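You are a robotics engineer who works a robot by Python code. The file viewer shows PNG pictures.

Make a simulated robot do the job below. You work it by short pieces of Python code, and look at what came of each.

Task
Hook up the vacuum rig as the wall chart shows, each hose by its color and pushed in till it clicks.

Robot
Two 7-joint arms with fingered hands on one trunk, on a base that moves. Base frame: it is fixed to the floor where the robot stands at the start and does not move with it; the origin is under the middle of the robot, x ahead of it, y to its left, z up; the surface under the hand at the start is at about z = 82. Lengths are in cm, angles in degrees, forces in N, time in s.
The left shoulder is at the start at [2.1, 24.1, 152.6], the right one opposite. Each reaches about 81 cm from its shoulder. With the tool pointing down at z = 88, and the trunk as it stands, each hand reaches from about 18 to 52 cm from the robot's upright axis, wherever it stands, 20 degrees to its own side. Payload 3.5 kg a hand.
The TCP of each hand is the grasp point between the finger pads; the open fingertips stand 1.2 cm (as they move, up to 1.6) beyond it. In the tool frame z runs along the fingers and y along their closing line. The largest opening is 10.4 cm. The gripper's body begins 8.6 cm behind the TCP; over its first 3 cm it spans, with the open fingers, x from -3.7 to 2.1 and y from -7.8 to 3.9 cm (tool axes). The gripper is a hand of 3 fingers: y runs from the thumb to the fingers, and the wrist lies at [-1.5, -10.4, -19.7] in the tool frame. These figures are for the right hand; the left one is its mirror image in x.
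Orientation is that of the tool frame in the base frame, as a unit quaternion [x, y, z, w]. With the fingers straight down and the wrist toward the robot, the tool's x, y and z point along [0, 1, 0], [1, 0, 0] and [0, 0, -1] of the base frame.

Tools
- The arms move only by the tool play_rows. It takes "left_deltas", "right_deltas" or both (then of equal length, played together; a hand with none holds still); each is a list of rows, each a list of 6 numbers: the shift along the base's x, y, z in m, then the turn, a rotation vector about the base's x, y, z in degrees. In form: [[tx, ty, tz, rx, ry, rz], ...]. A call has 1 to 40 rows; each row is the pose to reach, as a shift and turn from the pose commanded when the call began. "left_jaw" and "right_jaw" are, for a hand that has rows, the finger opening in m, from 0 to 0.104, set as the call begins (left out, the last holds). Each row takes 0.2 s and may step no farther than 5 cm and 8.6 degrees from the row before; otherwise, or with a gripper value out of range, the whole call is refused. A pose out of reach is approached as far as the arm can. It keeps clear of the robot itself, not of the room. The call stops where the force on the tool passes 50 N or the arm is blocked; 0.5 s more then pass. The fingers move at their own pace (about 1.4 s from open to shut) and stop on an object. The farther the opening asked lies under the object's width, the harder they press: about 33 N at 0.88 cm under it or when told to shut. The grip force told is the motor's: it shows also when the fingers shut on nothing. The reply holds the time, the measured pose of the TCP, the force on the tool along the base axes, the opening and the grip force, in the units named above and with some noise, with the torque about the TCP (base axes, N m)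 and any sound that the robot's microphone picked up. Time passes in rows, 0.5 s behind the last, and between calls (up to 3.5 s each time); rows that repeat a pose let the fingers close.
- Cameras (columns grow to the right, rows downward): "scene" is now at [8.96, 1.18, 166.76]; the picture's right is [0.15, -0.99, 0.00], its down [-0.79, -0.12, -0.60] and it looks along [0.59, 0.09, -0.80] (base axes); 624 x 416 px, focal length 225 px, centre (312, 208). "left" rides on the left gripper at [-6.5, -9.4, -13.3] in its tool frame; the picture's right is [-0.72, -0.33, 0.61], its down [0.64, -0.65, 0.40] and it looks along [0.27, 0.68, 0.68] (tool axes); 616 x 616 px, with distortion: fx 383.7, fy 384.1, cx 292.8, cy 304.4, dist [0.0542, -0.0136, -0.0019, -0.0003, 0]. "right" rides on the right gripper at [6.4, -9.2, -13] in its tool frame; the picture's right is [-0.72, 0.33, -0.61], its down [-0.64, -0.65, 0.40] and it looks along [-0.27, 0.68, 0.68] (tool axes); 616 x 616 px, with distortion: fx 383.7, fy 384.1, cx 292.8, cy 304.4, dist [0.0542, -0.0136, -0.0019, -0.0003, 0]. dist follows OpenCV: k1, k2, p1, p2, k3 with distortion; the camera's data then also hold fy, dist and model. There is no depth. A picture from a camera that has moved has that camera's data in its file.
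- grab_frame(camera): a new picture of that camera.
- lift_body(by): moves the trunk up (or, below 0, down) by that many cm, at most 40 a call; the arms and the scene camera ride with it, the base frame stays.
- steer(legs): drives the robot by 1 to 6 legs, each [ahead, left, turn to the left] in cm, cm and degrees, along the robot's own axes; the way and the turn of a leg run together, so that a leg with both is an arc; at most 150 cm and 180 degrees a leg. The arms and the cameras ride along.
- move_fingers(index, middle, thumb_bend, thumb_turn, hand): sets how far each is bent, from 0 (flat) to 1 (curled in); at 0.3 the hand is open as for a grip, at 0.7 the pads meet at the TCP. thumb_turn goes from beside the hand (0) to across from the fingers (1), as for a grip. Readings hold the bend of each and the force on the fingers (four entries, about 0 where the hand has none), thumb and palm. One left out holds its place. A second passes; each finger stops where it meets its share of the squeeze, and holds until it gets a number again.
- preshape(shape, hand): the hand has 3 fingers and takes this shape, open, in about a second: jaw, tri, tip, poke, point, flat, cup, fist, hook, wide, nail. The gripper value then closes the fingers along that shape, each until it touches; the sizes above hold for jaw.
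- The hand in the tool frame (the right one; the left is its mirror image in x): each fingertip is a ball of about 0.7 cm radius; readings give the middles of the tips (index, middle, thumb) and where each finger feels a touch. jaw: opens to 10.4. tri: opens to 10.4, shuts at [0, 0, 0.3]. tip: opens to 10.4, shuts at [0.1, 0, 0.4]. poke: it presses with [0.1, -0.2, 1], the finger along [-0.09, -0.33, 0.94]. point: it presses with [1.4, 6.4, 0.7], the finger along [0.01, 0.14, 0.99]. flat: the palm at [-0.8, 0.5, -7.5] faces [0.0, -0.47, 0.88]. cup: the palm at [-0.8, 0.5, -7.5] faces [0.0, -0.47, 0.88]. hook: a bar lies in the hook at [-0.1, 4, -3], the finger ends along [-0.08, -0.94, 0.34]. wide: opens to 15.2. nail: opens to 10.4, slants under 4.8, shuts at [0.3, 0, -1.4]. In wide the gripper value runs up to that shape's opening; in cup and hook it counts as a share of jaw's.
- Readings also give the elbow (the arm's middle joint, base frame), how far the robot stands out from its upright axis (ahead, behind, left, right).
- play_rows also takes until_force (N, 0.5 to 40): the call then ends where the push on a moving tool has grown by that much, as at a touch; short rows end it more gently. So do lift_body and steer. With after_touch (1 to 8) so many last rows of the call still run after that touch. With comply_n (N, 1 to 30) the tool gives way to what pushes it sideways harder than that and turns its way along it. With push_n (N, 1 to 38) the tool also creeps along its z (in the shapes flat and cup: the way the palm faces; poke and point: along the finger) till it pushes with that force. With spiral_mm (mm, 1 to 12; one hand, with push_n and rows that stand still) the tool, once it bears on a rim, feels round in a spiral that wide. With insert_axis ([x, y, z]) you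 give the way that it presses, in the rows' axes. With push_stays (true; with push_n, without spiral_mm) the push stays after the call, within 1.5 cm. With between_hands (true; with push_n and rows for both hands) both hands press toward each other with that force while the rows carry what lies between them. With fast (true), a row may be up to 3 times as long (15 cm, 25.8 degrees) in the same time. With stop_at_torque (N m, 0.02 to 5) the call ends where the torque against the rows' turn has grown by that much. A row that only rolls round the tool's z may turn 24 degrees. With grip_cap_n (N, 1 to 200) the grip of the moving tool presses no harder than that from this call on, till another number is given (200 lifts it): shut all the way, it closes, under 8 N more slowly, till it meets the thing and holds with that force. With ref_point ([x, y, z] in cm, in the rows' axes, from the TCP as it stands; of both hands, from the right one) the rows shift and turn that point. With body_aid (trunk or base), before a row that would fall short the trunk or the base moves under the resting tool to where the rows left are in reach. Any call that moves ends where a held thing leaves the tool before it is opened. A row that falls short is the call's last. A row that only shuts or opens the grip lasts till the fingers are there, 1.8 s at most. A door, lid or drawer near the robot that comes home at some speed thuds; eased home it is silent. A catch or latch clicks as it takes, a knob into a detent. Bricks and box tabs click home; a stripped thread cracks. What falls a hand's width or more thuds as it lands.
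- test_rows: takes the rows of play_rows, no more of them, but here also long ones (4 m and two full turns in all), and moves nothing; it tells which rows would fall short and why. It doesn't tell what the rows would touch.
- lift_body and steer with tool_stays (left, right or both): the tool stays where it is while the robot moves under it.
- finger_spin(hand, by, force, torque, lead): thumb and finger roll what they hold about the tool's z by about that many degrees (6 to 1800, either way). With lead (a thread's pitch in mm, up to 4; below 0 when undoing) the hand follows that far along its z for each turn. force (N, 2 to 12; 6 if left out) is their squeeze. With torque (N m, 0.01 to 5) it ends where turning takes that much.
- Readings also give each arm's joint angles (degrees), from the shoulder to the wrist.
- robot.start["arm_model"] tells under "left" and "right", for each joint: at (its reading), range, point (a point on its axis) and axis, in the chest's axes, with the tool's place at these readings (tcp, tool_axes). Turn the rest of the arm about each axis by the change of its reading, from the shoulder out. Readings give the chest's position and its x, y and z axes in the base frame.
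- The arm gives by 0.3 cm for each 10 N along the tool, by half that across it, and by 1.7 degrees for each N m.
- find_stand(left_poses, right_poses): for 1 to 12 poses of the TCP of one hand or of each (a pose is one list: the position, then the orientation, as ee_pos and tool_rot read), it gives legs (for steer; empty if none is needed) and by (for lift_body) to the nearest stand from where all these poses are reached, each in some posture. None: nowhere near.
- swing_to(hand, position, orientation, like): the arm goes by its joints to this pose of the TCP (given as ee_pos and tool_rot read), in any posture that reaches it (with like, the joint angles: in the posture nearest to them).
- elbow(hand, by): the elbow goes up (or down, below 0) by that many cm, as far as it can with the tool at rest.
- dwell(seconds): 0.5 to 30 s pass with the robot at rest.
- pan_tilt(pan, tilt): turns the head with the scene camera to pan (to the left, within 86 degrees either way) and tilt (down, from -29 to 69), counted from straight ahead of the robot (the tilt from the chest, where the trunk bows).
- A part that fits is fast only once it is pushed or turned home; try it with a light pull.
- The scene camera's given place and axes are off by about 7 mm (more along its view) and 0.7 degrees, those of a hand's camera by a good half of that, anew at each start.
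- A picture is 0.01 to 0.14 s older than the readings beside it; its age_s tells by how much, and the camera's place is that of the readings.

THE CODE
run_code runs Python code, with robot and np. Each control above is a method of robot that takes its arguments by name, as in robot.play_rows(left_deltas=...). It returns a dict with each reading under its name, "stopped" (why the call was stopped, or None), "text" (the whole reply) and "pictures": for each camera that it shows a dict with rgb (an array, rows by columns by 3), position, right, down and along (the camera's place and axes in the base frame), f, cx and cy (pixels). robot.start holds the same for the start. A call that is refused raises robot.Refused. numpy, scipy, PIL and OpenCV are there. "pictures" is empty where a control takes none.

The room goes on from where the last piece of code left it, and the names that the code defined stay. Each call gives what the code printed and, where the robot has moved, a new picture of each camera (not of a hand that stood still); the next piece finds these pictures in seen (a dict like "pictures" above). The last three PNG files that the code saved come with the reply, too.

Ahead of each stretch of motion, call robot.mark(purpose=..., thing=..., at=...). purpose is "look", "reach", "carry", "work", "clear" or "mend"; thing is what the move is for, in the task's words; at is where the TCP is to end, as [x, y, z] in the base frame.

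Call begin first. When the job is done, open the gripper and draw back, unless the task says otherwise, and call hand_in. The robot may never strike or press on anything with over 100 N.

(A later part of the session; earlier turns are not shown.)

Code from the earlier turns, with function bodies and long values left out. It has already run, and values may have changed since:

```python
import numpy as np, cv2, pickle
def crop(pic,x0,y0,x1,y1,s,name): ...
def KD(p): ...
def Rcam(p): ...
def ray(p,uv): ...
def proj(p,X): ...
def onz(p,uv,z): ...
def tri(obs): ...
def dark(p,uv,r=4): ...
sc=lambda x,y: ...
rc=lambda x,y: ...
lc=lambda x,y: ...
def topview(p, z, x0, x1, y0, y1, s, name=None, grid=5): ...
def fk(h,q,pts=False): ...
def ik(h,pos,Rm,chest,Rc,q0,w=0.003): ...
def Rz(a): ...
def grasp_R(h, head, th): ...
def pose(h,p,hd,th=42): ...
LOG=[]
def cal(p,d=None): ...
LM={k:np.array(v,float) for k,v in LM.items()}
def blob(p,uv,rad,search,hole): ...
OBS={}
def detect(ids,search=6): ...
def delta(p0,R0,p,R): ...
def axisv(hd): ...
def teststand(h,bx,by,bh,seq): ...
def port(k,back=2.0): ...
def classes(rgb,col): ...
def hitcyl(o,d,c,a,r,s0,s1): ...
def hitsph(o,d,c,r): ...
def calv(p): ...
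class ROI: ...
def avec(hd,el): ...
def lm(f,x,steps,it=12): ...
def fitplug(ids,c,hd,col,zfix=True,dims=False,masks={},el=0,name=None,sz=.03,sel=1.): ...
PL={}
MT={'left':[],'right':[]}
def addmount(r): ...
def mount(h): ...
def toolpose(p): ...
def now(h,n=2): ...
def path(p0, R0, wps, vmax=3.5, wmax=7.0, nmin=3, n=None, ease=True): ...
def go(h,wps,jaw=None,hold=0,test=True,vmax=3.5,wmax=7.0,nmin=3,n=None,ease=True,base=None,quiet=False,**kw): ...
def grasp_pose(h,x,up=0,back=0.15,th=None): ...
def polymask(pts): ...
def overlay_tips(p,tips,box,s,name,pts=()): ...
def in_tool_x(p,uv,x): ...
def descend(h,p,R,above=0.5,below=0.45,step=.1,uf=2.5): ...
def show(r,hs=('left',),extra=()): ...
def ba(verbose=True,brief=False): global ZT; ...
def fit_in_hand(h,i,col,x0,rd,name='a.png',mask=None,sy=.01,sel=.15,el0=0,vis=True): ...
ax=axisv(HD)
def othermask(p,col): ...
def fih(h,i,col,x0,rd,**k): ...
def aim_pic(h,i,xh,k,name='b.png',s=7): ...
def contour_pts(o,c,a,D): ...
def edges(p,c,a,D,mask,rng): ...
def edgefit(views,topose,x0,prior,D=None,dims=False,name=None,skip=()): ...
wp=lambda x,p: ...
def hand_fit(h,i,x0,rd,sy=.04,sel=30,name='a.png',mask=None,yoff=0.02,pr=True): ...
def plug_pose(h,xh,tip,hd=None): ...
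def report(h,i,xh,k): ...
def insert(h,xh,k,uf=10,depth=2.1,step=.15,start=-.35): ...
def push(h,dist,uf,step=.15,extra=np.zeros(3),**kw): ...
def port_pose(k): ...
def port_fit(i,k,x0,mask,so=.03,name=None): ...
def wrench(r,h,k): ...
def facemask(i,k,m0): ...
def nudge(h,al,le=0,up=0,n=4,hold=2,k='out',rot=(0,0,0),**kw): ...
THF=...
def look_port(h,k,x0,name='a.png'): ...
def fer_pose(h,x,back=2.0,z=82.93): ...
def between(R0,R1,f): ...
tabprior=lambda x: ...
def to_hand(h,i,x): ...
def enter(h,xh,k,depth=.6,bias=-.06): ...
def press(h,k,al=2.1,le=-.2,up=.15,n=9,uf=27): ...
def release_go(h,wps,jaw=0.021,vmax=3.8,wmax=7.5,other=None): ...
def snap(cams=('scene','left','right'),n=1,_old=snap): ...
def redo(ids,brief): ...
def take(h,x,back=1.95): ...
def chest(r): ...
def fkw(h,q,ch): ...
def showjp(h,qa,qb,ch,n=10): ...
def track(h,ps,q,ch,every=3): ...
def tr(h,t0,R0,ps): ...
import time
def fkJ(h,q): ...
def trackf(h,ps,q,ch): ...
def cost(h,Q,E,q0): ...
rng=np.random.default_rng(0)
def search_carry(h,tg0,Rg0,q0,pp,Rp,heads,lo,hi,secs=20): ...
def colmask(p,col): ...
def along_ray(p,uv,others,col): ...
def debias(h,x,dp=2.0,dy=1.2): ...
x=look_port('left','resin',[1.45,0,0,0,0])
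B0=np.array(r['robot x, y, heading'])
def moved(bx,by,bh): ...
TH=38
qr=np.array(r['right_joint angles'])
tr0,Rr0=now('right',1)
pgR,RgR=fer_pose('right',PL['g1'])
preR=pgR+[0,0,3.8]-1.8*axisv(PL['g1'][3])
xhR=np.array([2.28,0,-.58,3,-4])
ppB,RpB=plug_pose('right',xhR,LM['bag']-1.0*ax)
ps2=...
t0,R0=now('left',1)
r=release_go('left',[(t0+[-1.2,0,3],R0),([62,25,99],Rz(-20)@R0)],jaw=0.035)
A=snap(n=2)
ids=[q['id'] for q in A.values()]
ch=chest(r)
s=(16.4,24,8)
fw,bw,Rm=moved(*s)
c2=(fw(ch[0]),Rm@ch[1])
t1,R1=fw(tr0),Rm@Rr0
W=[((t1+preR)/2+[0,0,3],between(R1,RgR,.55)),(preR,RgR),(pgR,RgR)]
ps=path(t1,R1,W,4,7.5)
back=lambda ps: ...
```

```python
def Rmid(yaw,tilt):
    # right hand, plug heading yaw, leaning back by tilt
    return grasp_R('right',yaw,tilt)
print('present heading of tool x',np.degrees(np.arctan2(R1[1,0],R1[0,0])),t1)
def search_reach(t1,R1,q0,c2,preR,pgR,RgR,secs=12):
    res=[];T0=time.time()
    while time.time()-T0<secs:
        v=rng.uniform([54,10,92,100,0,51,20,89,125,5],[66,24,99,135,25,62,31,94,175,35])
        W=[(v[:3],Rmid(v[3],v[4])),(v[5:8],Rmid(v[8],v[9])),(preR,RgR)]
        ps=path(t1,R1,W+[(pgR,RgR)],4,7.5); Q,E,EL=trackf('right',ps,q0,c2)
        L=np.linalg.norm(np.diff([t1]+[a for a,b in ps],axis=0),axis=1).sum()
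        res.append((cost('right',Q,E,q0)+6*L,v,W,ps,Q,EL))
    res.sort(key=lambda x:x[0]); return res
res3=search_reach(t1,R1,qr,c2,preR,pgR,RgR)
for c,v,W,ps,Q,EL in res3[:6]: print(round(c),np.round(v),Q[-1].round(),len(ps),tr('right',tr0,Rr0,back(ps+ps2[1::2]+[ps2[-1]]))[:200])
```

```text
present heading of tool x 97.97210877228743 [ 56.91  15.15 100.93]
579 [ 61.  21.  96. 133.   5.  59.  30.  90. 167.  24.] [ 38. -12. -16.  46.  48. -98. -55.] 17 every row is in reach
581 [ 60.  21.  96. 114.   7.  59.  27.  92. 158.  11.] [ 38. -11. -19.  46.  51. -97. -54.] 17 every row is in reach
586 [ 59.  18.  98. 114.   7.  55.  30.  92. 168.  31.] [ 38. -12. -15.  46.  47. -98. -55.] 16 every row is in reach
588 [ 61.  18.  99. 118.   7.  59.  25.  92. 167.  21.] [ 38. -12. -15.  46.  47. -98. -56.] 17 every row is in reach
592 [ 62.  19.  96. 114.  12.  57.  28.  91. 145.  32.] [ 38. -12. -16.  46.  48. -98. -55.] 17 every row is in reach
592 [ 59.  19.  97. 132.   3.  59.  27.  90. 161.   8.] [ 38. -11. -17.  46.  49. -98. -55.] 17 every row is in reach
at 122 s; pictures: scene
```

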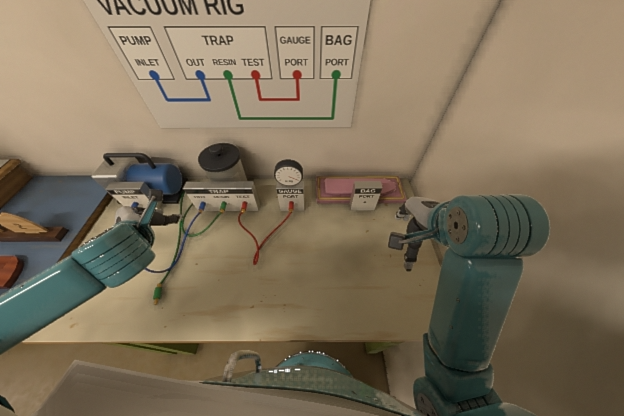

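```python
robot.mark(purpose='reach',thing='green hose',at=list(pgR))
r=robot.steer(legs=[[-0.4,28.95,20]]); addmount(r); show(r,('left','right'),('chest','stands','robot x'))
A=snap(n=2); ids=[q['id'] for q in A.values()]
r=robot.preshape(shape='tip',hand='right'); show(r,('right',))
redo([ids[0],ids[2]],False)
```

```text
t 123.8 stopped None
  left ee_pos=[49.52, 67.71, 98.65] ft_force=[0.2, 0.3, -0.8] moment=[0.01, 0.02, 0.0] grip_width=3.55 grasp_force=0.1 fingertips=[[-0.04, 2.54, 0.36], [0.91, -0.23, -4.74], [0.02, -2.61, 0.36]] touch=None finger forces=[0.1, 0.0, 0.0, 0.0, 0.1, 0.1] joint angles=[-12.4, 56.1, -10.6, 140.8, -6.2, -92.5, 138.5] elbow=[12.28, 72.36, 110.38]
  right ee_pos=[56.79, 15.03, 100.88] ft_force=[-0.2, -1.1, 0.4] moment=[-0.03, 0.06, 0.02] grip_width=10.36 grasp_force=0.1 fingertips=[[0.64, 5.83, 0.37], [-1.12, 5.92, 0.36], [0.0, -5.83, 0.22]] touch=None finger forces=[0.1, 0.0, 0.0, 0.0, 0.0, 0.1] joint angles=[14.9, -6.7, -17.0, 136.9, -14.2, -114.7, 7.1] elbow=[31.75, 6.02, 98.96]
  > robot x, y, heading: [16.26, 23.55, 7.9]
  > stands out: [46.6, 24.0, 56.5, 29.8]
  > chest position: [19.0, 24.07, 127.88]
  > chest axes: [[0.9875, 0.1377, -0.0767], [-0.1382, 0.9904, -0.0005], [0.0759, 0.0111, 0.9971]]
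snap {'scene': 82, 'left': 83, 'right': 84}
t 124.7 stopped None
  right ee_pos=[56.79, 15.05, 100.88] ft_force=[0.2, -0.4, -0.1] moment=[-0.01, 0.0, -0.01] grip_width=10.33 grasp_force=0.0 fingertips=[[0.15, 5.76, 0.27], [-0.94, -0.41, -4.27], [0.0, -5.83, 0.22]] touch=None finger forces=[0.1, 0.0, 0.0, 0.1, 0.0, 0.0] joint angles=[14.8, -6.8, -17.0, 136.9, -14.2, -114.7, 7.1] elbow=[31.75, 6.02, 98.96]
scene [ 0.44  0.22  0.24  0.29 -0.83  1.21] +- [0.07 0.04 0.04 0.05 0.08 0.05]
left [ 0.05 -0.17 -0.05 -0.11 -0.11  0.55] +- [0.04 0.04 0.04 0.02 0.03 0.03]
right [-0.06  0.13 -0.1   0.18 -0.05 -1.17] +- [0.07 0.08 0.05 0.07 0.05 0.04]
out [75.17 24.48 86.51] +- [0.03 0.02 0.03] 8
resin [74.79 18.   86.51] +- [0.02 0.02 0.03] 24
test [74.42 11.52 86.51] +- [0.02 0.02 0.03] 16
gauge [73.59 -2.94 86.52] +- [0.03 0.02 0.04] 21
pump [76.37 45.41 86.52] +- [0.04 0.04 0.04] 13
bag [ 72.29 -25.91  86.49] +- [0.05 0.04 0.04] 23
82 scene 9 med 0.17 [-0.05  0.03 -0.02  0.02  0.02  0.01] {} ['bag']
84 right 5 med 0.12 [-0.03  0.08 -0.02  0.02 -0.   -0.01] {} ['bag']
at 125 s; pictures: scene, right, left
```

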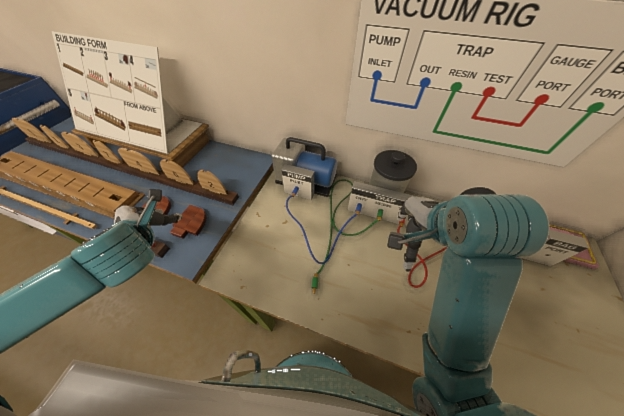

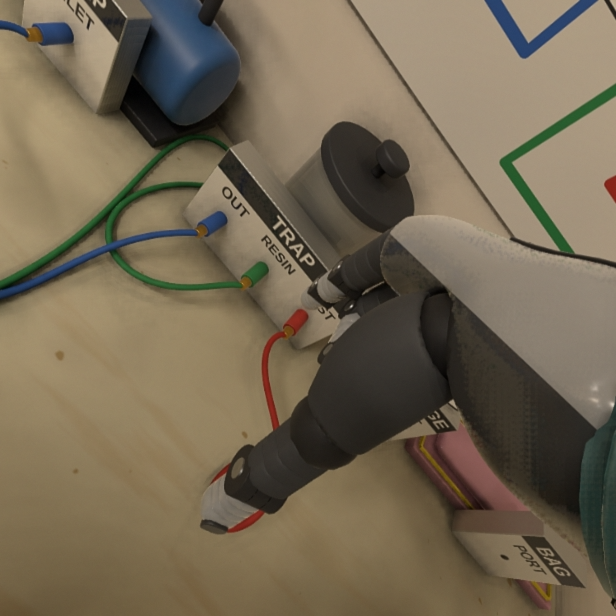

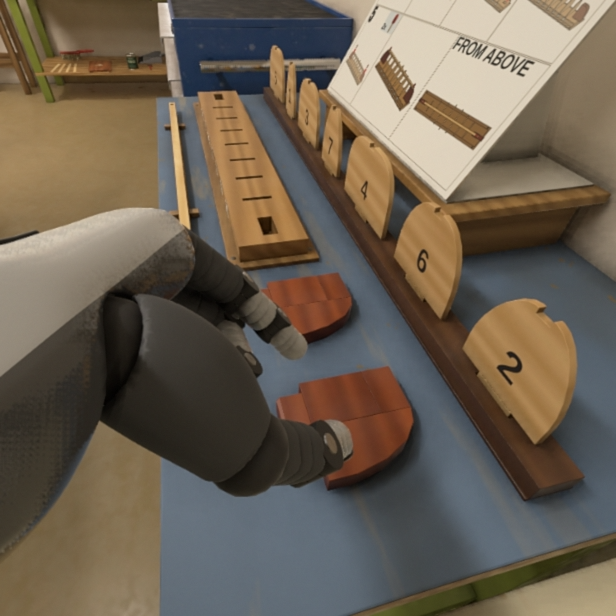

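```python
TH=34
x,im=fitplug([80,82],PL['g1'][:3],PL['g1'][3],'green',sel=.1); print(x,PL['g1'])
x,sd,im,rms=edgefit([(LOG[80],None)],wp,x,tabprior,skip=(2,)); print(x,rms); PL['g1']=x
ch=chest(r); qr=np.array(r['right_joint angles']); t1,R1=now('right',1)
pgR,RgR=fer_pose('right',PL['g1']); preR=pgR+[0,0,3.8]-1.8*axisv(PL['g1'][3])
W=[([59.5,19.5,97.5],Rmid(116,7)),([56.5,29,92.5],Rmid(163,24)),(preR,RgR)]
r=go('right',W,jaw=0.021,vmax=3.8,wmax=7.5)
A=snap(('scene','right'),2); ids=[q['id'] for q in A.values()]; redo(ids,False); i=A['right']['id']
```

```text
[ 49.09  31.51  82.65 189.01   0.01] [ 49.16  31.59  82.76 185.92  -0.01]
[ 49.14  31.46  82.78 189.28  -0.08] 0.2992050634275922
15 rows
t 128.2 stopped None
  right ee_pos=[53.04, 32.01, 87.1] ft_force=[0.6, 0.0, -0.7] moment=[-0.03, 0.01, 0.01] grip_width=2.14 grasp_force=0.0 fingertips=[[0.05, 1.63, 0.35], [-0.91, -0.43, -4.68], [0.05, -1.83, 0.31]] touch=None finger forces=[0.0, 0.0, 0.1, 0.1, 0.1, 0.0] joint angles=[46.0, -1.6, -42.4, 52.8, 74.0, -91.2, -46.6] elbow=[45.4, 6.46, 106.55]
snap {'scene': 85, 'right': 86}
scene [ 0.42  0.21  0.27  0.31 -0.83  1.21] +- [0.07 0.04 0.03 0.04 0.08 0.04]
left [ 0.05 -0.15 -0.03 -0.11 -0.1   0.54] +- [0.04 0.04 0.03 0.02 0.03 0.03]
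right [-0.06  0.15 -0.07  0.13 -0.02 -1.18] +- [0.07 0.08 0.05 0.07 0.05 0.04]
out [75.16 24.48 86.51] +- [0.03 0.02 0.03] 8
resin [74.79 18.   86.51] +- [0.02 0.02 0.03] 24
test [74.41 11.52 86.51] +- [0.02 0.02 0.03] 16
gauge [73.57 -2.94 86.52] +- [0.03 0.02 0.04] 21
pump [76.38 45.41 86.52] +- [0.04 0.04 0.04] 13
bag [ 72.25 -25.91  86.48] +- [0.04 0.03 0.04] 24
85 scene 11 med 0.13 [-0.03  0.03 -0.02  0.02  0.01  0.  ] {} ['bag']
86 right 1 med 1.57 [-0.05 -0.04 -0.01 -0.02  0.02  0.  ] {'s15': 1.6} []
at 128 s; pictures: scene, right
```

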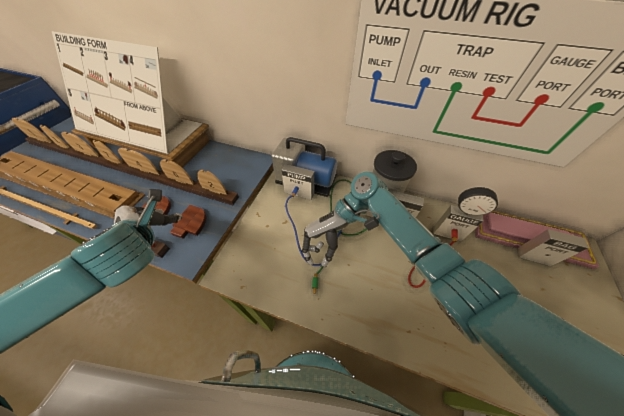

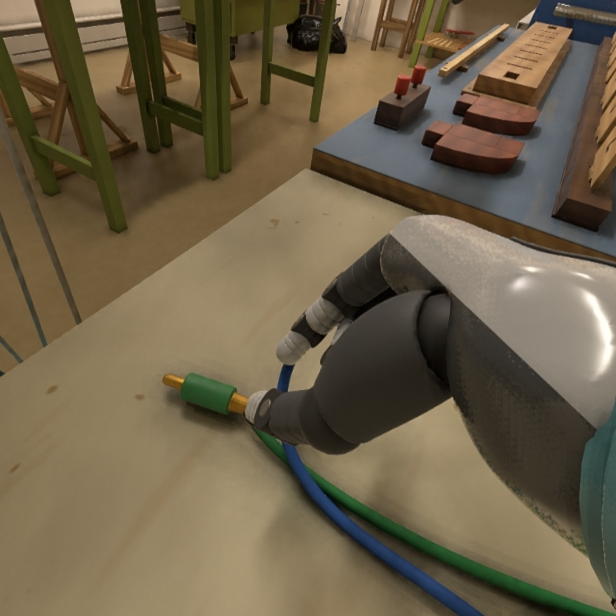

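```python
pc=calv(LOG[86])
for k in ('s4','s5','s13','s15','s2'): print(k,LM[k],proj(pc,LM[k]))
OBS.pop((86,'s15'),None)
for k,uv in {'s4':(52,389),'s5':(139,397),'s13':(14,468)}.items():
    u=blob(LOG[86],np.array(uv,float),4.5,5,False); print(k,u)
    if u is not None: OBS[(86,k)]=u
for key in [key for key in OBS if key[1]=='s13' and LOG[key[0]]['cam']=='scene']: OBS.pop(key)
ba([86,84])
mo_r=polymask([(420,380),(320,385),(278,390),(262,388),(247,397),(243,415),(255,432),(320,465),(420,470)])
x,im=fitplug([86],PL['g1'][:3],PL['g1'][3],'green',masks={86:mo_r},sel=.1)
x,sd,im,rms=edgefit([(LOG[86],mo_r)],wp,x,tabprior,skip=(2,),name='a.png'); print(x,rms,PL['g1']); xg=x
overlay_tips(LOG[86],r['right_fingertips'],(150,290,390,480),4,'b.png')
for uv in [(284,375),(283,388),(290,450),(305,480),(350,528)]:
    print(uv,along_ray(LOG[86],uv,[LOG[80],LOG[82],LOG[79]],'blue'))
```

```text
s4 [45.66 29.6  81.98] [139.24 399.79]
s5 [62.17 39.13 81.99] [457.34 409.24]
s13 [43.54 23.79 81.98] [ 13.86 472.  ]
s15 [44.63 50.83 81.99] [296.49 223.41]
s2 [51.89 16.92 81.98] [-12.79 813.11]
s4 [ 51.61 389.18]
s5 [139.32 396.78]
s13 [ 14.34 467.85]
scene [ 0.41  0.23  0.28  0.3  -0.83  1.15] +- [0.07 0.04 0.03 0.04 0.08 0.04]
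left [ 0.06 -0.13 -0.02 -0.12 -0.1   0.51] +- [0.04 0.04 0.03 0.02 0.03 0.03]
right [-0.02  0.19 -0.05  0.13  0.05 -1.25] +- [0.07 0.08 0.05 0.06 0.05 0.04]
out [75.15 24.47 86.52] +- [0.03 0.02 0.03] 8
resin [74.78 17.99 86.52] +- [0.02 0.02 0.03] 24
test [74.4  11.51 86.52] +- [0.02 0.02 0.03] 16
gauge [73.55 -2.96 86.53] +- [0.03 0.02 0.03] 21
pump [76.37 45.4  86.54] +- [0.04 0.04 0.04] 13
bag [ 72.23 -25.93  86.5 ] +- [0.04 0.03 0.04] 24
84 right 5 med 0.21 [ 0.02  0.1  -0.    0.02 -0.03 -0.01] {} ['bag']
86 right 3 med 88.02 [-0.09 -0.03 -0.04 -0.01  0.06 -0.03] {'s4': 88.0, 's5': 316.8} []
[ 49.13  31.5   82.8  191.04   0.33] 0.36221547134219756 [ 49.14  31.46  82.78 189.28  -0.08]
(284, 375) (array([53.3 , 31.96, 87.4 ]), 1.08)
(283, 388) (array([53.33, 32.04, 86.2 ]), 1.08)
(290, 450) (array([54.95, 30.04, 85.  ]), 1.55)
(305, 480) (array([56.07, 29.95, 83.1 ]), 1.98)
(350, 528) (array([58.86, 29.43, 82.3 ]), 1.53)
at 128 s; pictures: a.png, b.png
```

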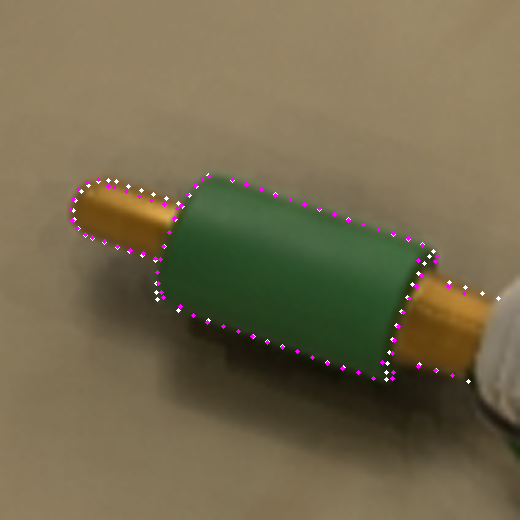

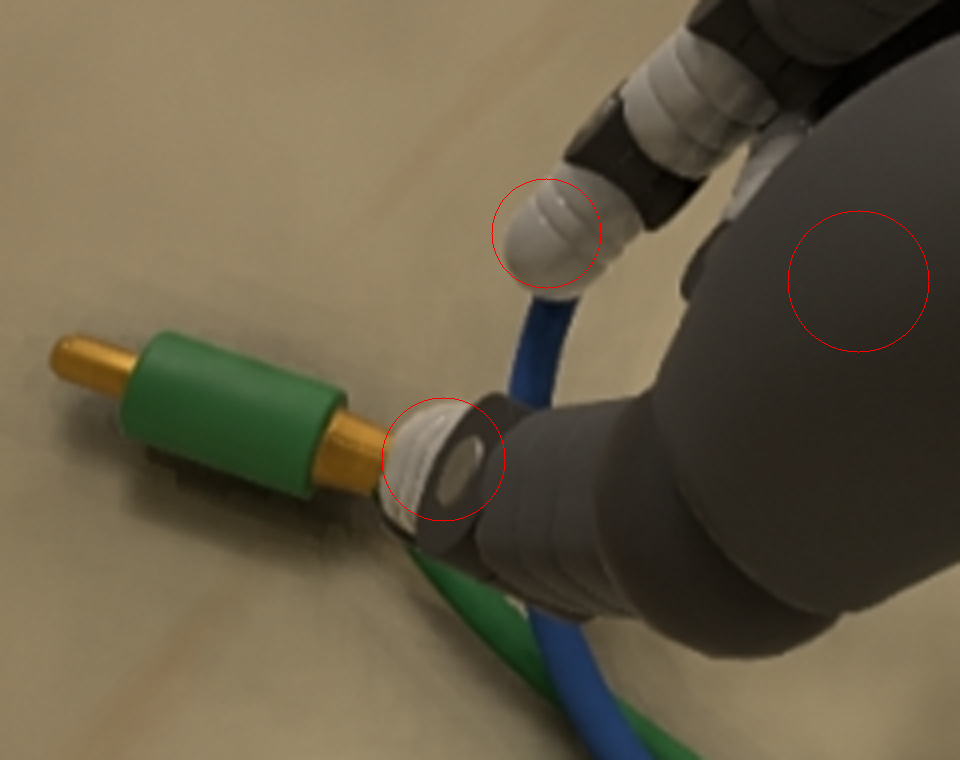

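```python
OBS[(86,'s3')]=OBS[(86,'s4')]; OBS[(86,'s4')]=OBS.pop((86,'s5'))
print(proj(calv(LOG[86]),LM['s3']))
ba([86,84,82,85]); detect([86],4); ba([86],brief=['bag'])
x,sd,im,rms=edgefit([(LOG[86],mo_r)],wp,xg,tabprior,skip=(2,)); print(x,rms); xg=x
overlay_tips(LOG[86],r['right_fingertips'],(150,290,390,480),4,'b.png')
t,R=toolpose(LOG[86]); print(t,r['right_ee_pos'],mount('right')[0],len(MT['right']),np.array([m[0] for m in MT['right']]))
for z in (82.6,83.2,84): print(z,[onz(calv(LOG[86]),uv,z).round(1) for uv in [(287,367),(283,388),(290,450)]],[onz(calv(LOG[82]),uv,z).round(1) for uv in [(318,262),(322,263),(314,259)]])
crop(LOG[82],280,220,360,300,10,'a.png')
```

```text
[ 51.3  389.66]
scene [ 0.41  0.23  0.28  0.3  -0.84  1.15] +- [0.07 0.04 0.03 0.04 0.08 0.04]
left [ 0.06 -0.12 -0.02 -0.13 -0.1   0.51] +- [0.04 0.04 0.03 0.02 0.03 0.03]
right [-0.02  0.2  -0.06  0.13  0.05 -1.24] +- [0.07 0.08 0.05 0.06 0.05 0.03]
out [75.15 24.47 86.52] +- [0.03 0.02 0.03] 8
resin [74.78 17.98 86.52] +- [0.02 0.02 0.03] 24
test [74.4  11.51 86.52] +- [0.02 0.02 0.03] 16
gauge [73.55 -2.96 86.53] +- [0.03 0.02 0.03] 21
pump [76.37 45.4  86.54] +- [0.04 0.04 0.04] 13
bag [ 72.22 -25.93  86.5 ] +- [0.04 0.03 0.04] 24
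82 scene 8 med 0.11 [-0.03  0.02 -0.01  0.01  0.01  0.  ] {} ['bag']
84 right 5 med 0.22 [ 0.02  0.1   0.    0.02 -0.03 -0.01] {} ['bag']
85 scene 10 med 0.12 [-0.02  0.02 -0.02  0.01  0.01  0.  ] {} ['bag']
86 right 3 med 0.10 [-0.1  -0.04 -0.05 -0.01  0.06 -0.03] {} []
bag [ 72.22 -25.93  86.5 ] +- [0.04 0.03 0.04] 24
86 right 4 med 0.13 [-0.11 -0.05 -0.05 -0.01  0.06 -0.01] {} []
[ 49.13  31.48  82.8  191.06   0.33] 0.35763985193252185
[52.99 32.12 87.27] [53.04, 32.01, 87.1] [  6.38  -9.25 -13.08] 1 [[  6.38  -9.25 -13.08]]
82.6 [array([52. , 35.6, 82.6]), array([52.5, 34.1, 82.6]), array([54.7, 31.1, 82.6])] [array([54.9, 32.2, 82.6]), array([54.9, 31.1, 82.6]), array([55.4, 33.5, 82.6])]
83.2 [array([52.1, 35.2, 83.2]), array([52.6, 33.8, 83.2]), array([54.7, 30.8, 83.2])] [array([54.6, 32.1, 83.2]), array([54.6, 31. , 83.2]), array([55.2, 33.4, 83.2])]
84 [array([52.3, 34.7, 84. ]), array([52.8, 33.3, 84. ]), array([54.8, 30.5, 84. ])] [array([54.3, 32.1, 84. ]), array([54.3, 31. , 84. ]), array([54.8, 33.4, 84. ])]
at 128 s; pictures: b.png, a.png
```

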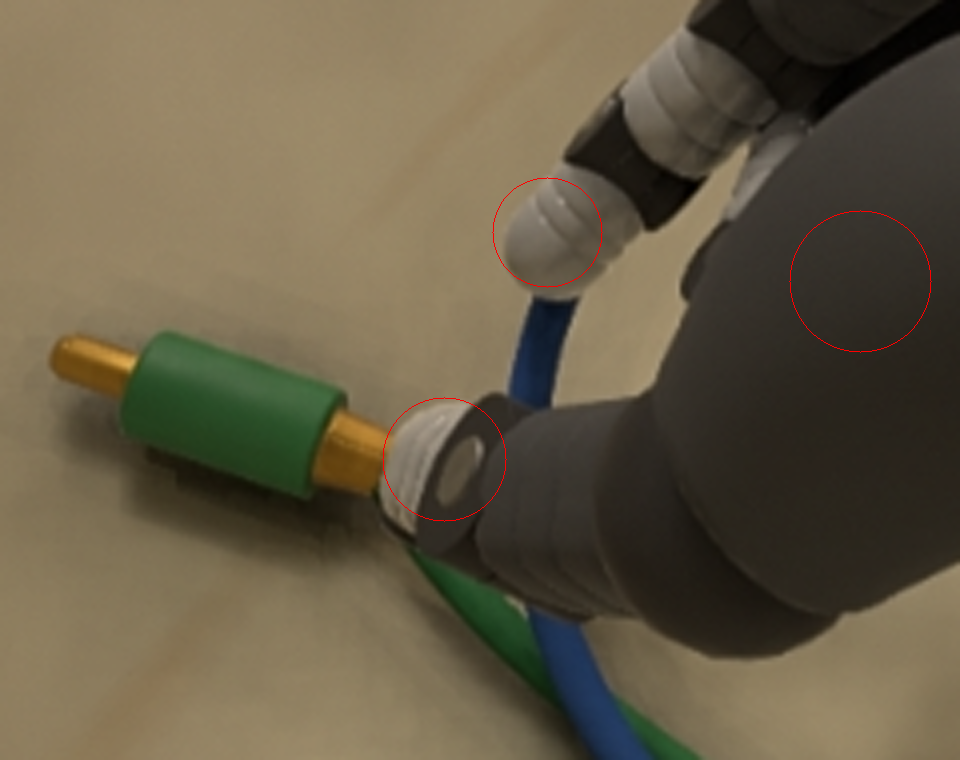

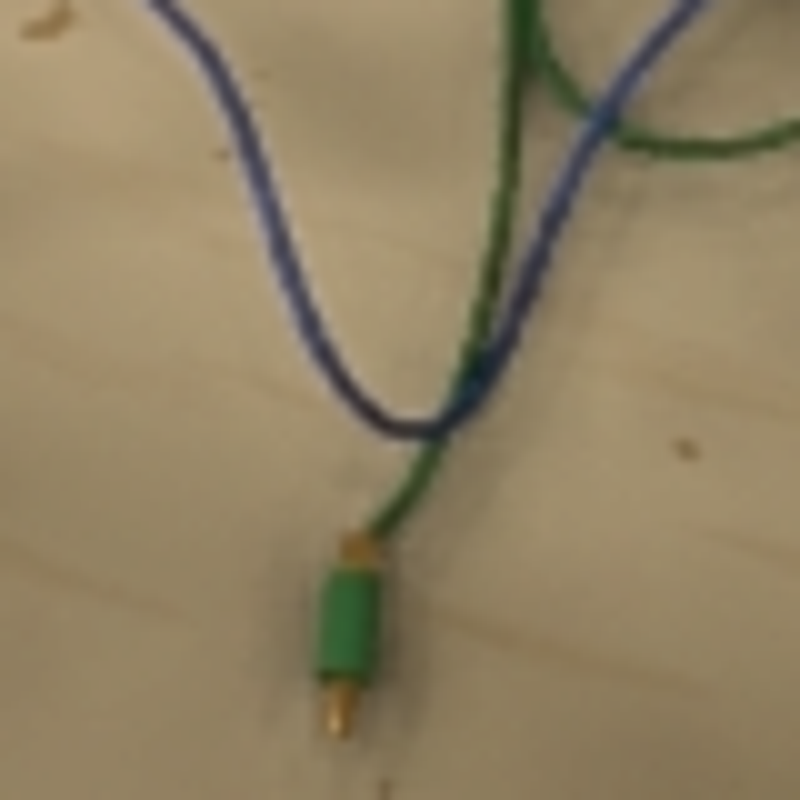

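```python
PL['g1']=xg; PL['g1'][3]=190.5
pgR,RgR=fer_pose('right',PL['g1'],back=1.88,z=83.0); a=axisv(PL['g1'][3]); t1,R1=now('right',1)
r=go('right',[(pgR+[0,0,3.7]+.3*a,RgR),(pgR+[0,0,1.5]+.1*a,RgR),(pgR,RgR)],vmax=1.2)
print('target',pgR,'now',now('right',1)[0])
A=snap(('scene','right'),2); i=A['right']['id']
x,sd,im,rms=edgefit([(LOG[i],mo_r)],wp,PL['g1'],tabprior,skip=(2,)); print(x,rms,to_hand('right',i,x))
overlay_tips(LOG[i],r['right_fingertips'],(150,290,390,480),4,'b.png')
crop(A['scene'],280,220,360,300,10,'a.png')
```

```text
7 rows
t 129.9 stopped None
  right ee_pos=[51.34, 31.96, 83.2] ft_force=[-0.3, 0.3, 0.5] moment=[-0.02, 0.01, 0.0] grip_width=2.14 grasp_force=0.0 fingertips=[[0.05, 1.63, 0.35], [-0.91, -0.43, -4.68], [0.05, -1.83, 0.31]] touch=None finger forces=[0.0, 0.0, 0.0, 0.0, 0.2, 0.0] joint angles=[44.9, -1.1, -48.7, 48.8, 77.5, -85.7, -51.3] elbow=[45.16, 6.49, 105.85]
target [51.18 31.91 83.32] now [51.37 32.04 83.33]
snap {'scene': 87, 'right': 88}
[ 49.2   31.62  82.81 191.37   0.28] 0.32490980043315837 [ 2.22  0.03 -0.51  1.    0.41]
at 130 s; pictures: scene, right, b.png, a.png
```

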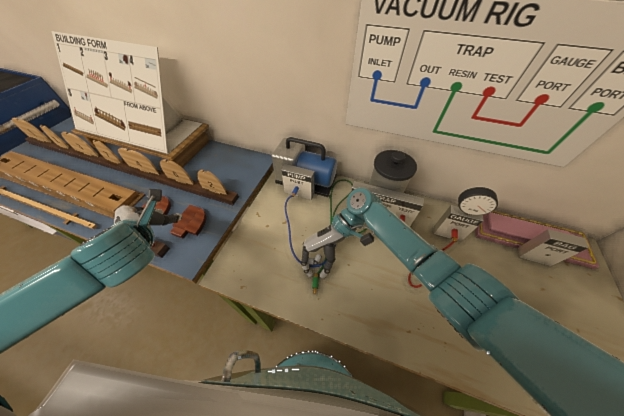

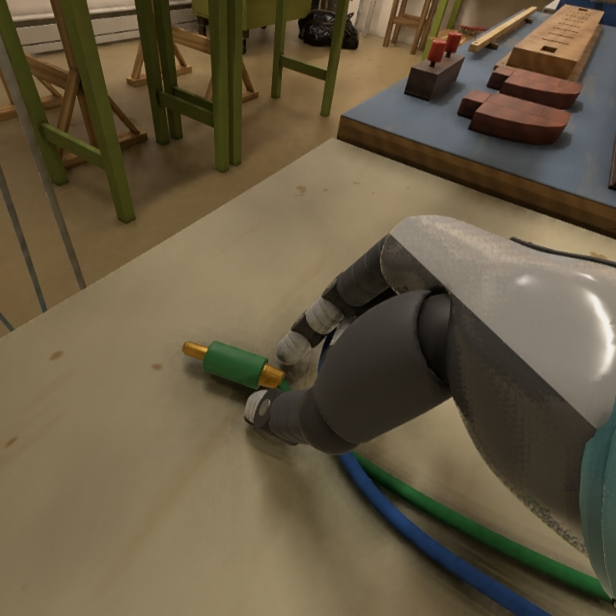

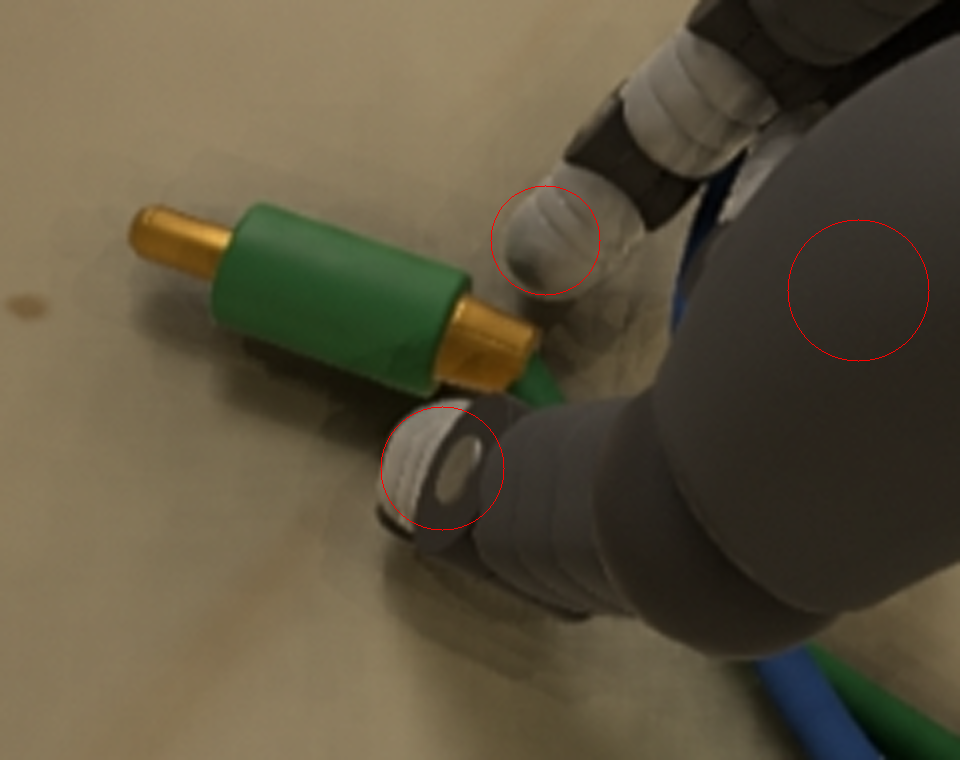

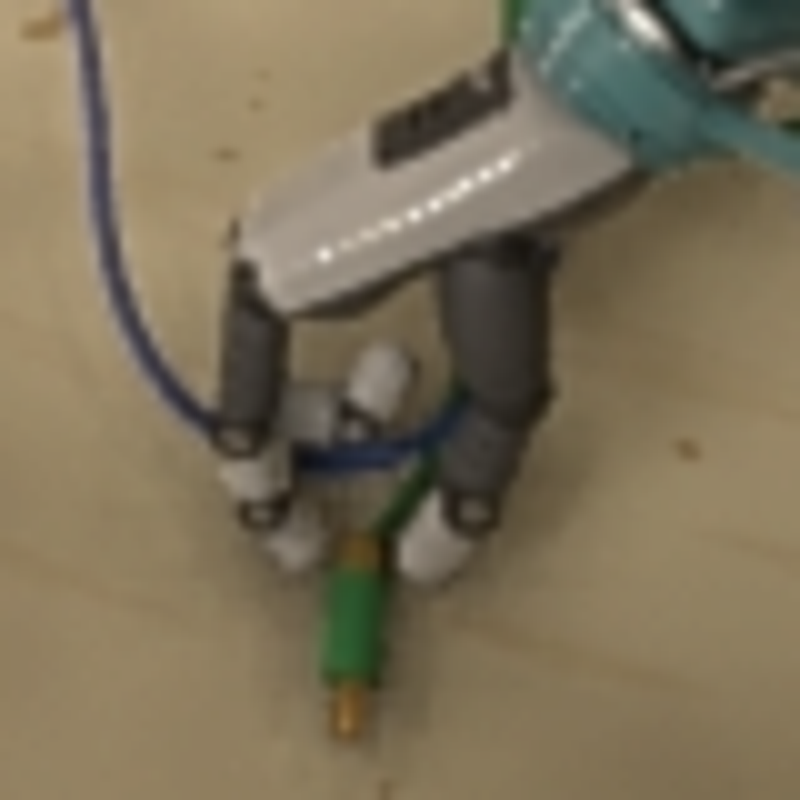

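```python
d=[float(a[0]*.001),float(a[1]*.001),-0.0002,0,0,0]
r=robot.play_rows(right_deltas=[d]*5,right_jaw=0.0,grip_cap_n=10); show(r,('right',))
A=snap(('right',),2); i=A['right']['id']
THF['right']=polymask([(420,380),(318,385),(300,345),(274,345),(268,378),(270,386),(256,390),(248,398),(245,412),(250,425),(268,440),(420,490)])
x,sd,im2,rms=edgefit([(LOG[i],THF['right'])],wp,x,tabprior,skip=(2,),name='a.png'); print(x,rms,'in hand from table fit',to_hand('right',i,x))
xtab=to_hand('right',i,x); tipsR=r['right_fingertips']
xf,im=hand_fit('right',i,xtab,r,sy=.003,mask=THF['right'],yoff=0.12,name='c.png')
crop(A['right'],150,310,350,470,5,'b.png')
xh=xtab+[-.03,.08,-.12,1.5,-3]
t0,R0=now('right',1); qn=np.array(r['right_joint angles']); ch=chest(r)
pp,Rp=plug_pose('right',xh,LM['bag']-1.0*ax)
res=[];T0=time.time()
while time.time()-T0<15:
    v=rng.uniform([45,18,87,20,46,-2,91,25,56,-23,90,28],[50,28,91,38,54,14,94,45,62,-12,93,45])
    W=[(t0+1.8*a+[0,0,2.2],R0),(v[:3],grasp_R('right',150,v[3])),(v[4:7],grasp_R('right',85,v[7])),(v[8:11],grasp_R('right',22,v[11])),(pp-2.8*ax+[0,0,.6],Rp),(pp,Rp)]
    ps=path(t0,R0,W,3,7); Q,E,EL=trackf('right',ps+[(pp+3.5*ax,Rp)],qn,ch)
    L=np.linalg.norm(np.diff([t0]+[a_ for a_,b in ps],axis=0),axis=1).sum()
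    res.append((cost('right',Q,E,qn)+4*L,v,W,ps,Q,EL))
res.sort(key=lambda x:x[0])
for c,v,W,ps,Q,EL in res[:5]: print(round(c),np.round(v),Q[-1].round(),'max step',np.abs(np.diff(Q,axis=0)).max().round(),'elbow',EL.min(0).round(),len(ps),tr('right',t0,R0,ps+[(pp+3.5*ax,Rp)])[:160])
```

```text
t 131.3 stopped None
  right ee_pos=[51.24, 31.98, 83.24] ft_force=[0.2, -1.1, 1.8] moment=[-0.05, 0.0, 0.01] grip_width=0.41 grasp_force=10.1 fingertips=[[0.12, 1.0, 0.4], [-0.9, -0.43, -4.81], [0.05, -1.06, 0.25]] touch=[[0.06, 0.47, 0.57], None, [-0.11, -0.54, 0.77]] finger forces=[7.6, 0.0, 0.0, 0.0, 7.8, 0.0] joint angles=[44.7, -1.0, -48.7, 49.1, 77.4, -85.7, -51.1] elbow=[44.74, 5.85, 105.83]
snap {'right': 89}
[ 49.12  31.46  82.78 186.78   0.09] 0.48354421950468435 in hand from table fit [ 2.15  0.1  -0.38 -3.65  0.23]
89 in hand [ 2.31 -0.09 -0.69  0.1   6.71] +- [0.01 0.01 0.02 0.32 0.56] rms 0.47 pinch [ 0.25 -0.09 -0.22] centre [48.93 31.62 82.47] tip [46.13 31.1  82.8 ]
1252 [ 46.  23.  89.  36.  54.  11.  92.  37.  62. -17.  91.  37.] [ 12.   7.  32.  92. -24. -58.  84.] max step 12.0 elbow [ 15. -16.  98.] 33 right hand would fall short: row 30 (row 30: the arm is stretched; short by 2.0 cm and 241.0 degrees; another posture of the arm reaches the last pose; with bod
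1254 [ 48.  26.  90.  37.  54.  10.  91.  44.  62. -15.  90.  44.] [ 16.   2.  38.  92. -26. -56.  77.] max step 11.0 elbow [ 13. -16.  97.] 33 right hand would fall short: row 30 (row 30: the arm is stretched; short by 2.1 cm and 244.0 degrees; another posture of the arm reaches the last pose; with bod
1263 [ 49.  25.  88.  24.  54.   8.  92.  27.  58. -12.  92.  35.] [ 10.  11.  28.  92. -22. -60.  89.] max step 11.0 elbow [ 14. -16.  98.] 34 right hand would fall short: row 30 (row 30: the arm is stretched; short by 1.9 cm and 218.0 degrees; another posture of the arm reaches the last pose; with bod
1267 [ 47.  27.  87.  33.  53.  10.  93.  36.  62. -22.  91.  39.] [ 12.   8.  31.  92. -24. -59.  85.] max step 11.0 elbow [ 13. -15.  98.] 34 right hand would fall short: row 31 (row 31: the arm is stretched; short by 1.2 cm and 249.0 degrees; another posture of the arm reaches the last pose; with bod
1268 [ 46.  27.  88.  24.  54.   9.  91.  44.  61. -17.  90.  43.] [ 15.   4.  35.  92. -25. -57.  80.] max step 13.0 elbow [ 12. -16.  98.] 33 right hand would fall short: row 30 (row 30: the arm is stretched; short by 2.1 cm and 243.0 degrees; another posture of the arm reaches the last pose; with bod
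at 131 s; pictures: scene, right, a.png, c.png, b.png
```

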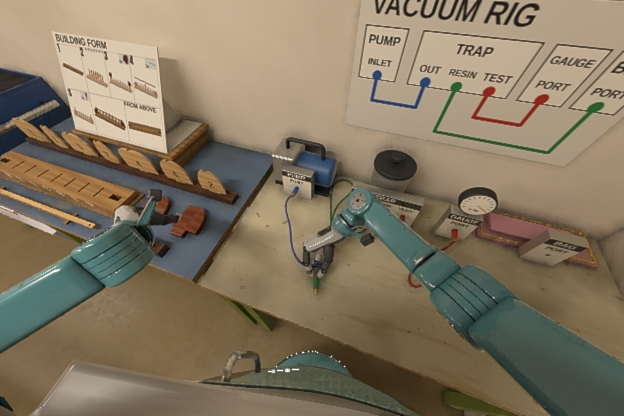

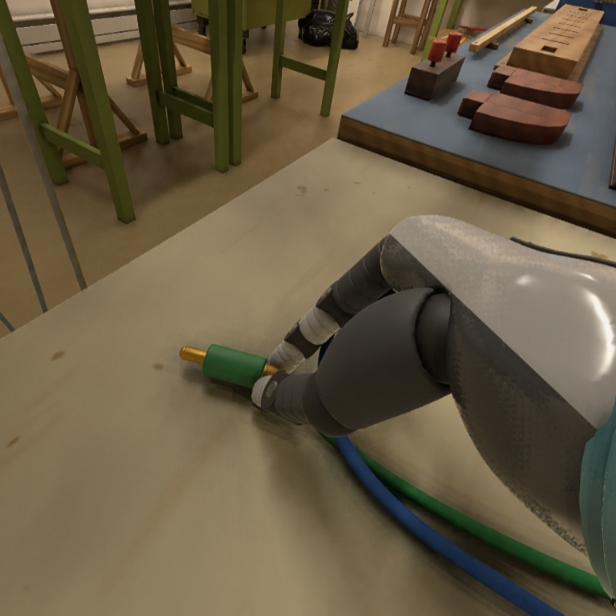

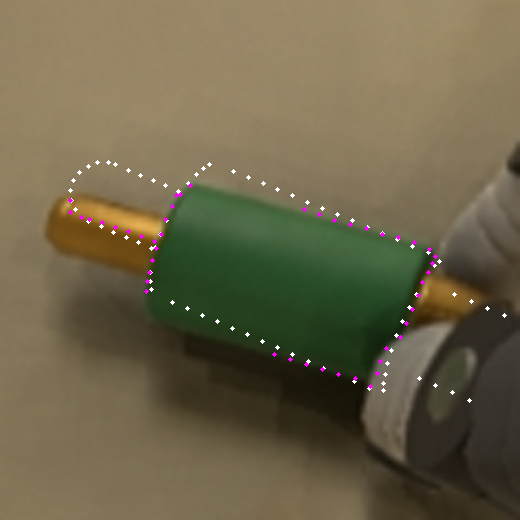

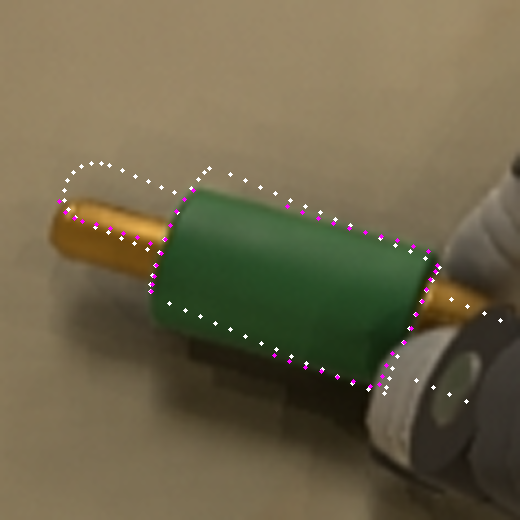

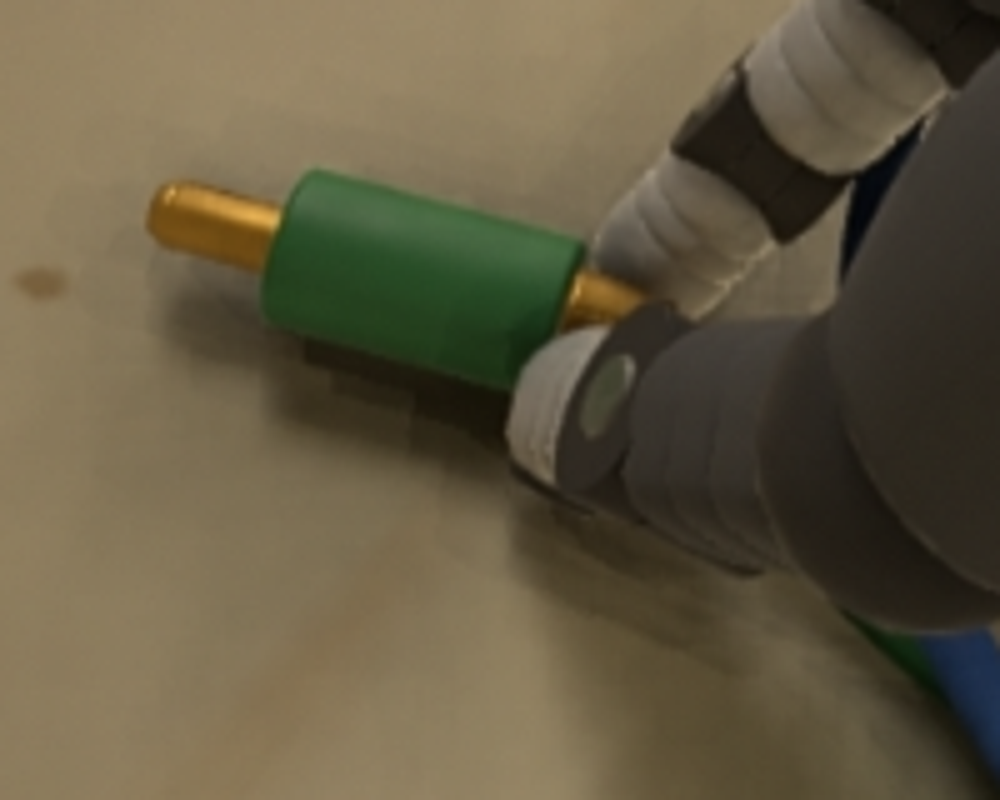

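```python
x,im=fitplug([89],[49.0,31.4,82.78],194,'green',masks={89:THF['right']},sel=.1); print(x)
x,sd,im2,rms=edgefit([(LOG[89],THF['right'])],wp,x,tabprior,skip=(2,),name='a.png'); print(x,rms,'in hand from table fit',to_hand('right',89,x))
xtab=to_hand('right',89,x); pivR=xtab[:3]-2.0*avec(*xtab[3:]); print('axis at pinch',pivR)
xh=xtab+[-.03,.08,-.12,1.5,-3]
robot.mark(purpose='carry',thing='green hose',at=list(plug_pose('right',xh,LM['bag']-1.0*ax)[0]))
W=[(t0+1.8*a+[0,0,2.0],R0),([46.5,23,89],grasp_R('right',150,36))]
r=go('right',W,vmax=2.5,wmax=6.5)
A=snap(('scene','right'),2); ids=[q['id'] for q in A.values()]
crop(A['scene'],270,160,450,320,6,'b.png')
```

```text
[ 49.02  31.47  82.58 196.33   0.01]
[ 49.14  31.36  82.78 195.73   0.05] 0.3029201625865852 in hand from table fit [ 2.15  0.21 -0.38  5.3   0.18]
axis at pinch [ 0.16  0.02 -0.39]
10 rows
t 133.6 stopped None
  right ee_pos=[46.55, 22.83, 89.04] ft_force=[-0.9, 0.6, -0.2] moment=[-0.01, -0.04, 0.01] grip_width=0.1 grasp_force=4.9 fingertips=[[0.05, 1.01, 0.58], [-0.91, -0.35, -5.59], [-0.06, -0.99, 0.33]] touch=[[-0.05, 0.54, 0.46], None, [-0.03, -0.57, 0.61]] finger forces=[4.6, 0.0, 0.1, 0.0, 4.4, 0.1] joint angles=[12.5, 29.2, -32.5, 112.1, 68.4, -69.9, -4.1] elbow=[32.36, -11.81, 101.01]
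snap {'scene': 90, 'right': 91}
at 134 s; pictures: scene, right, a.png, b.png
```

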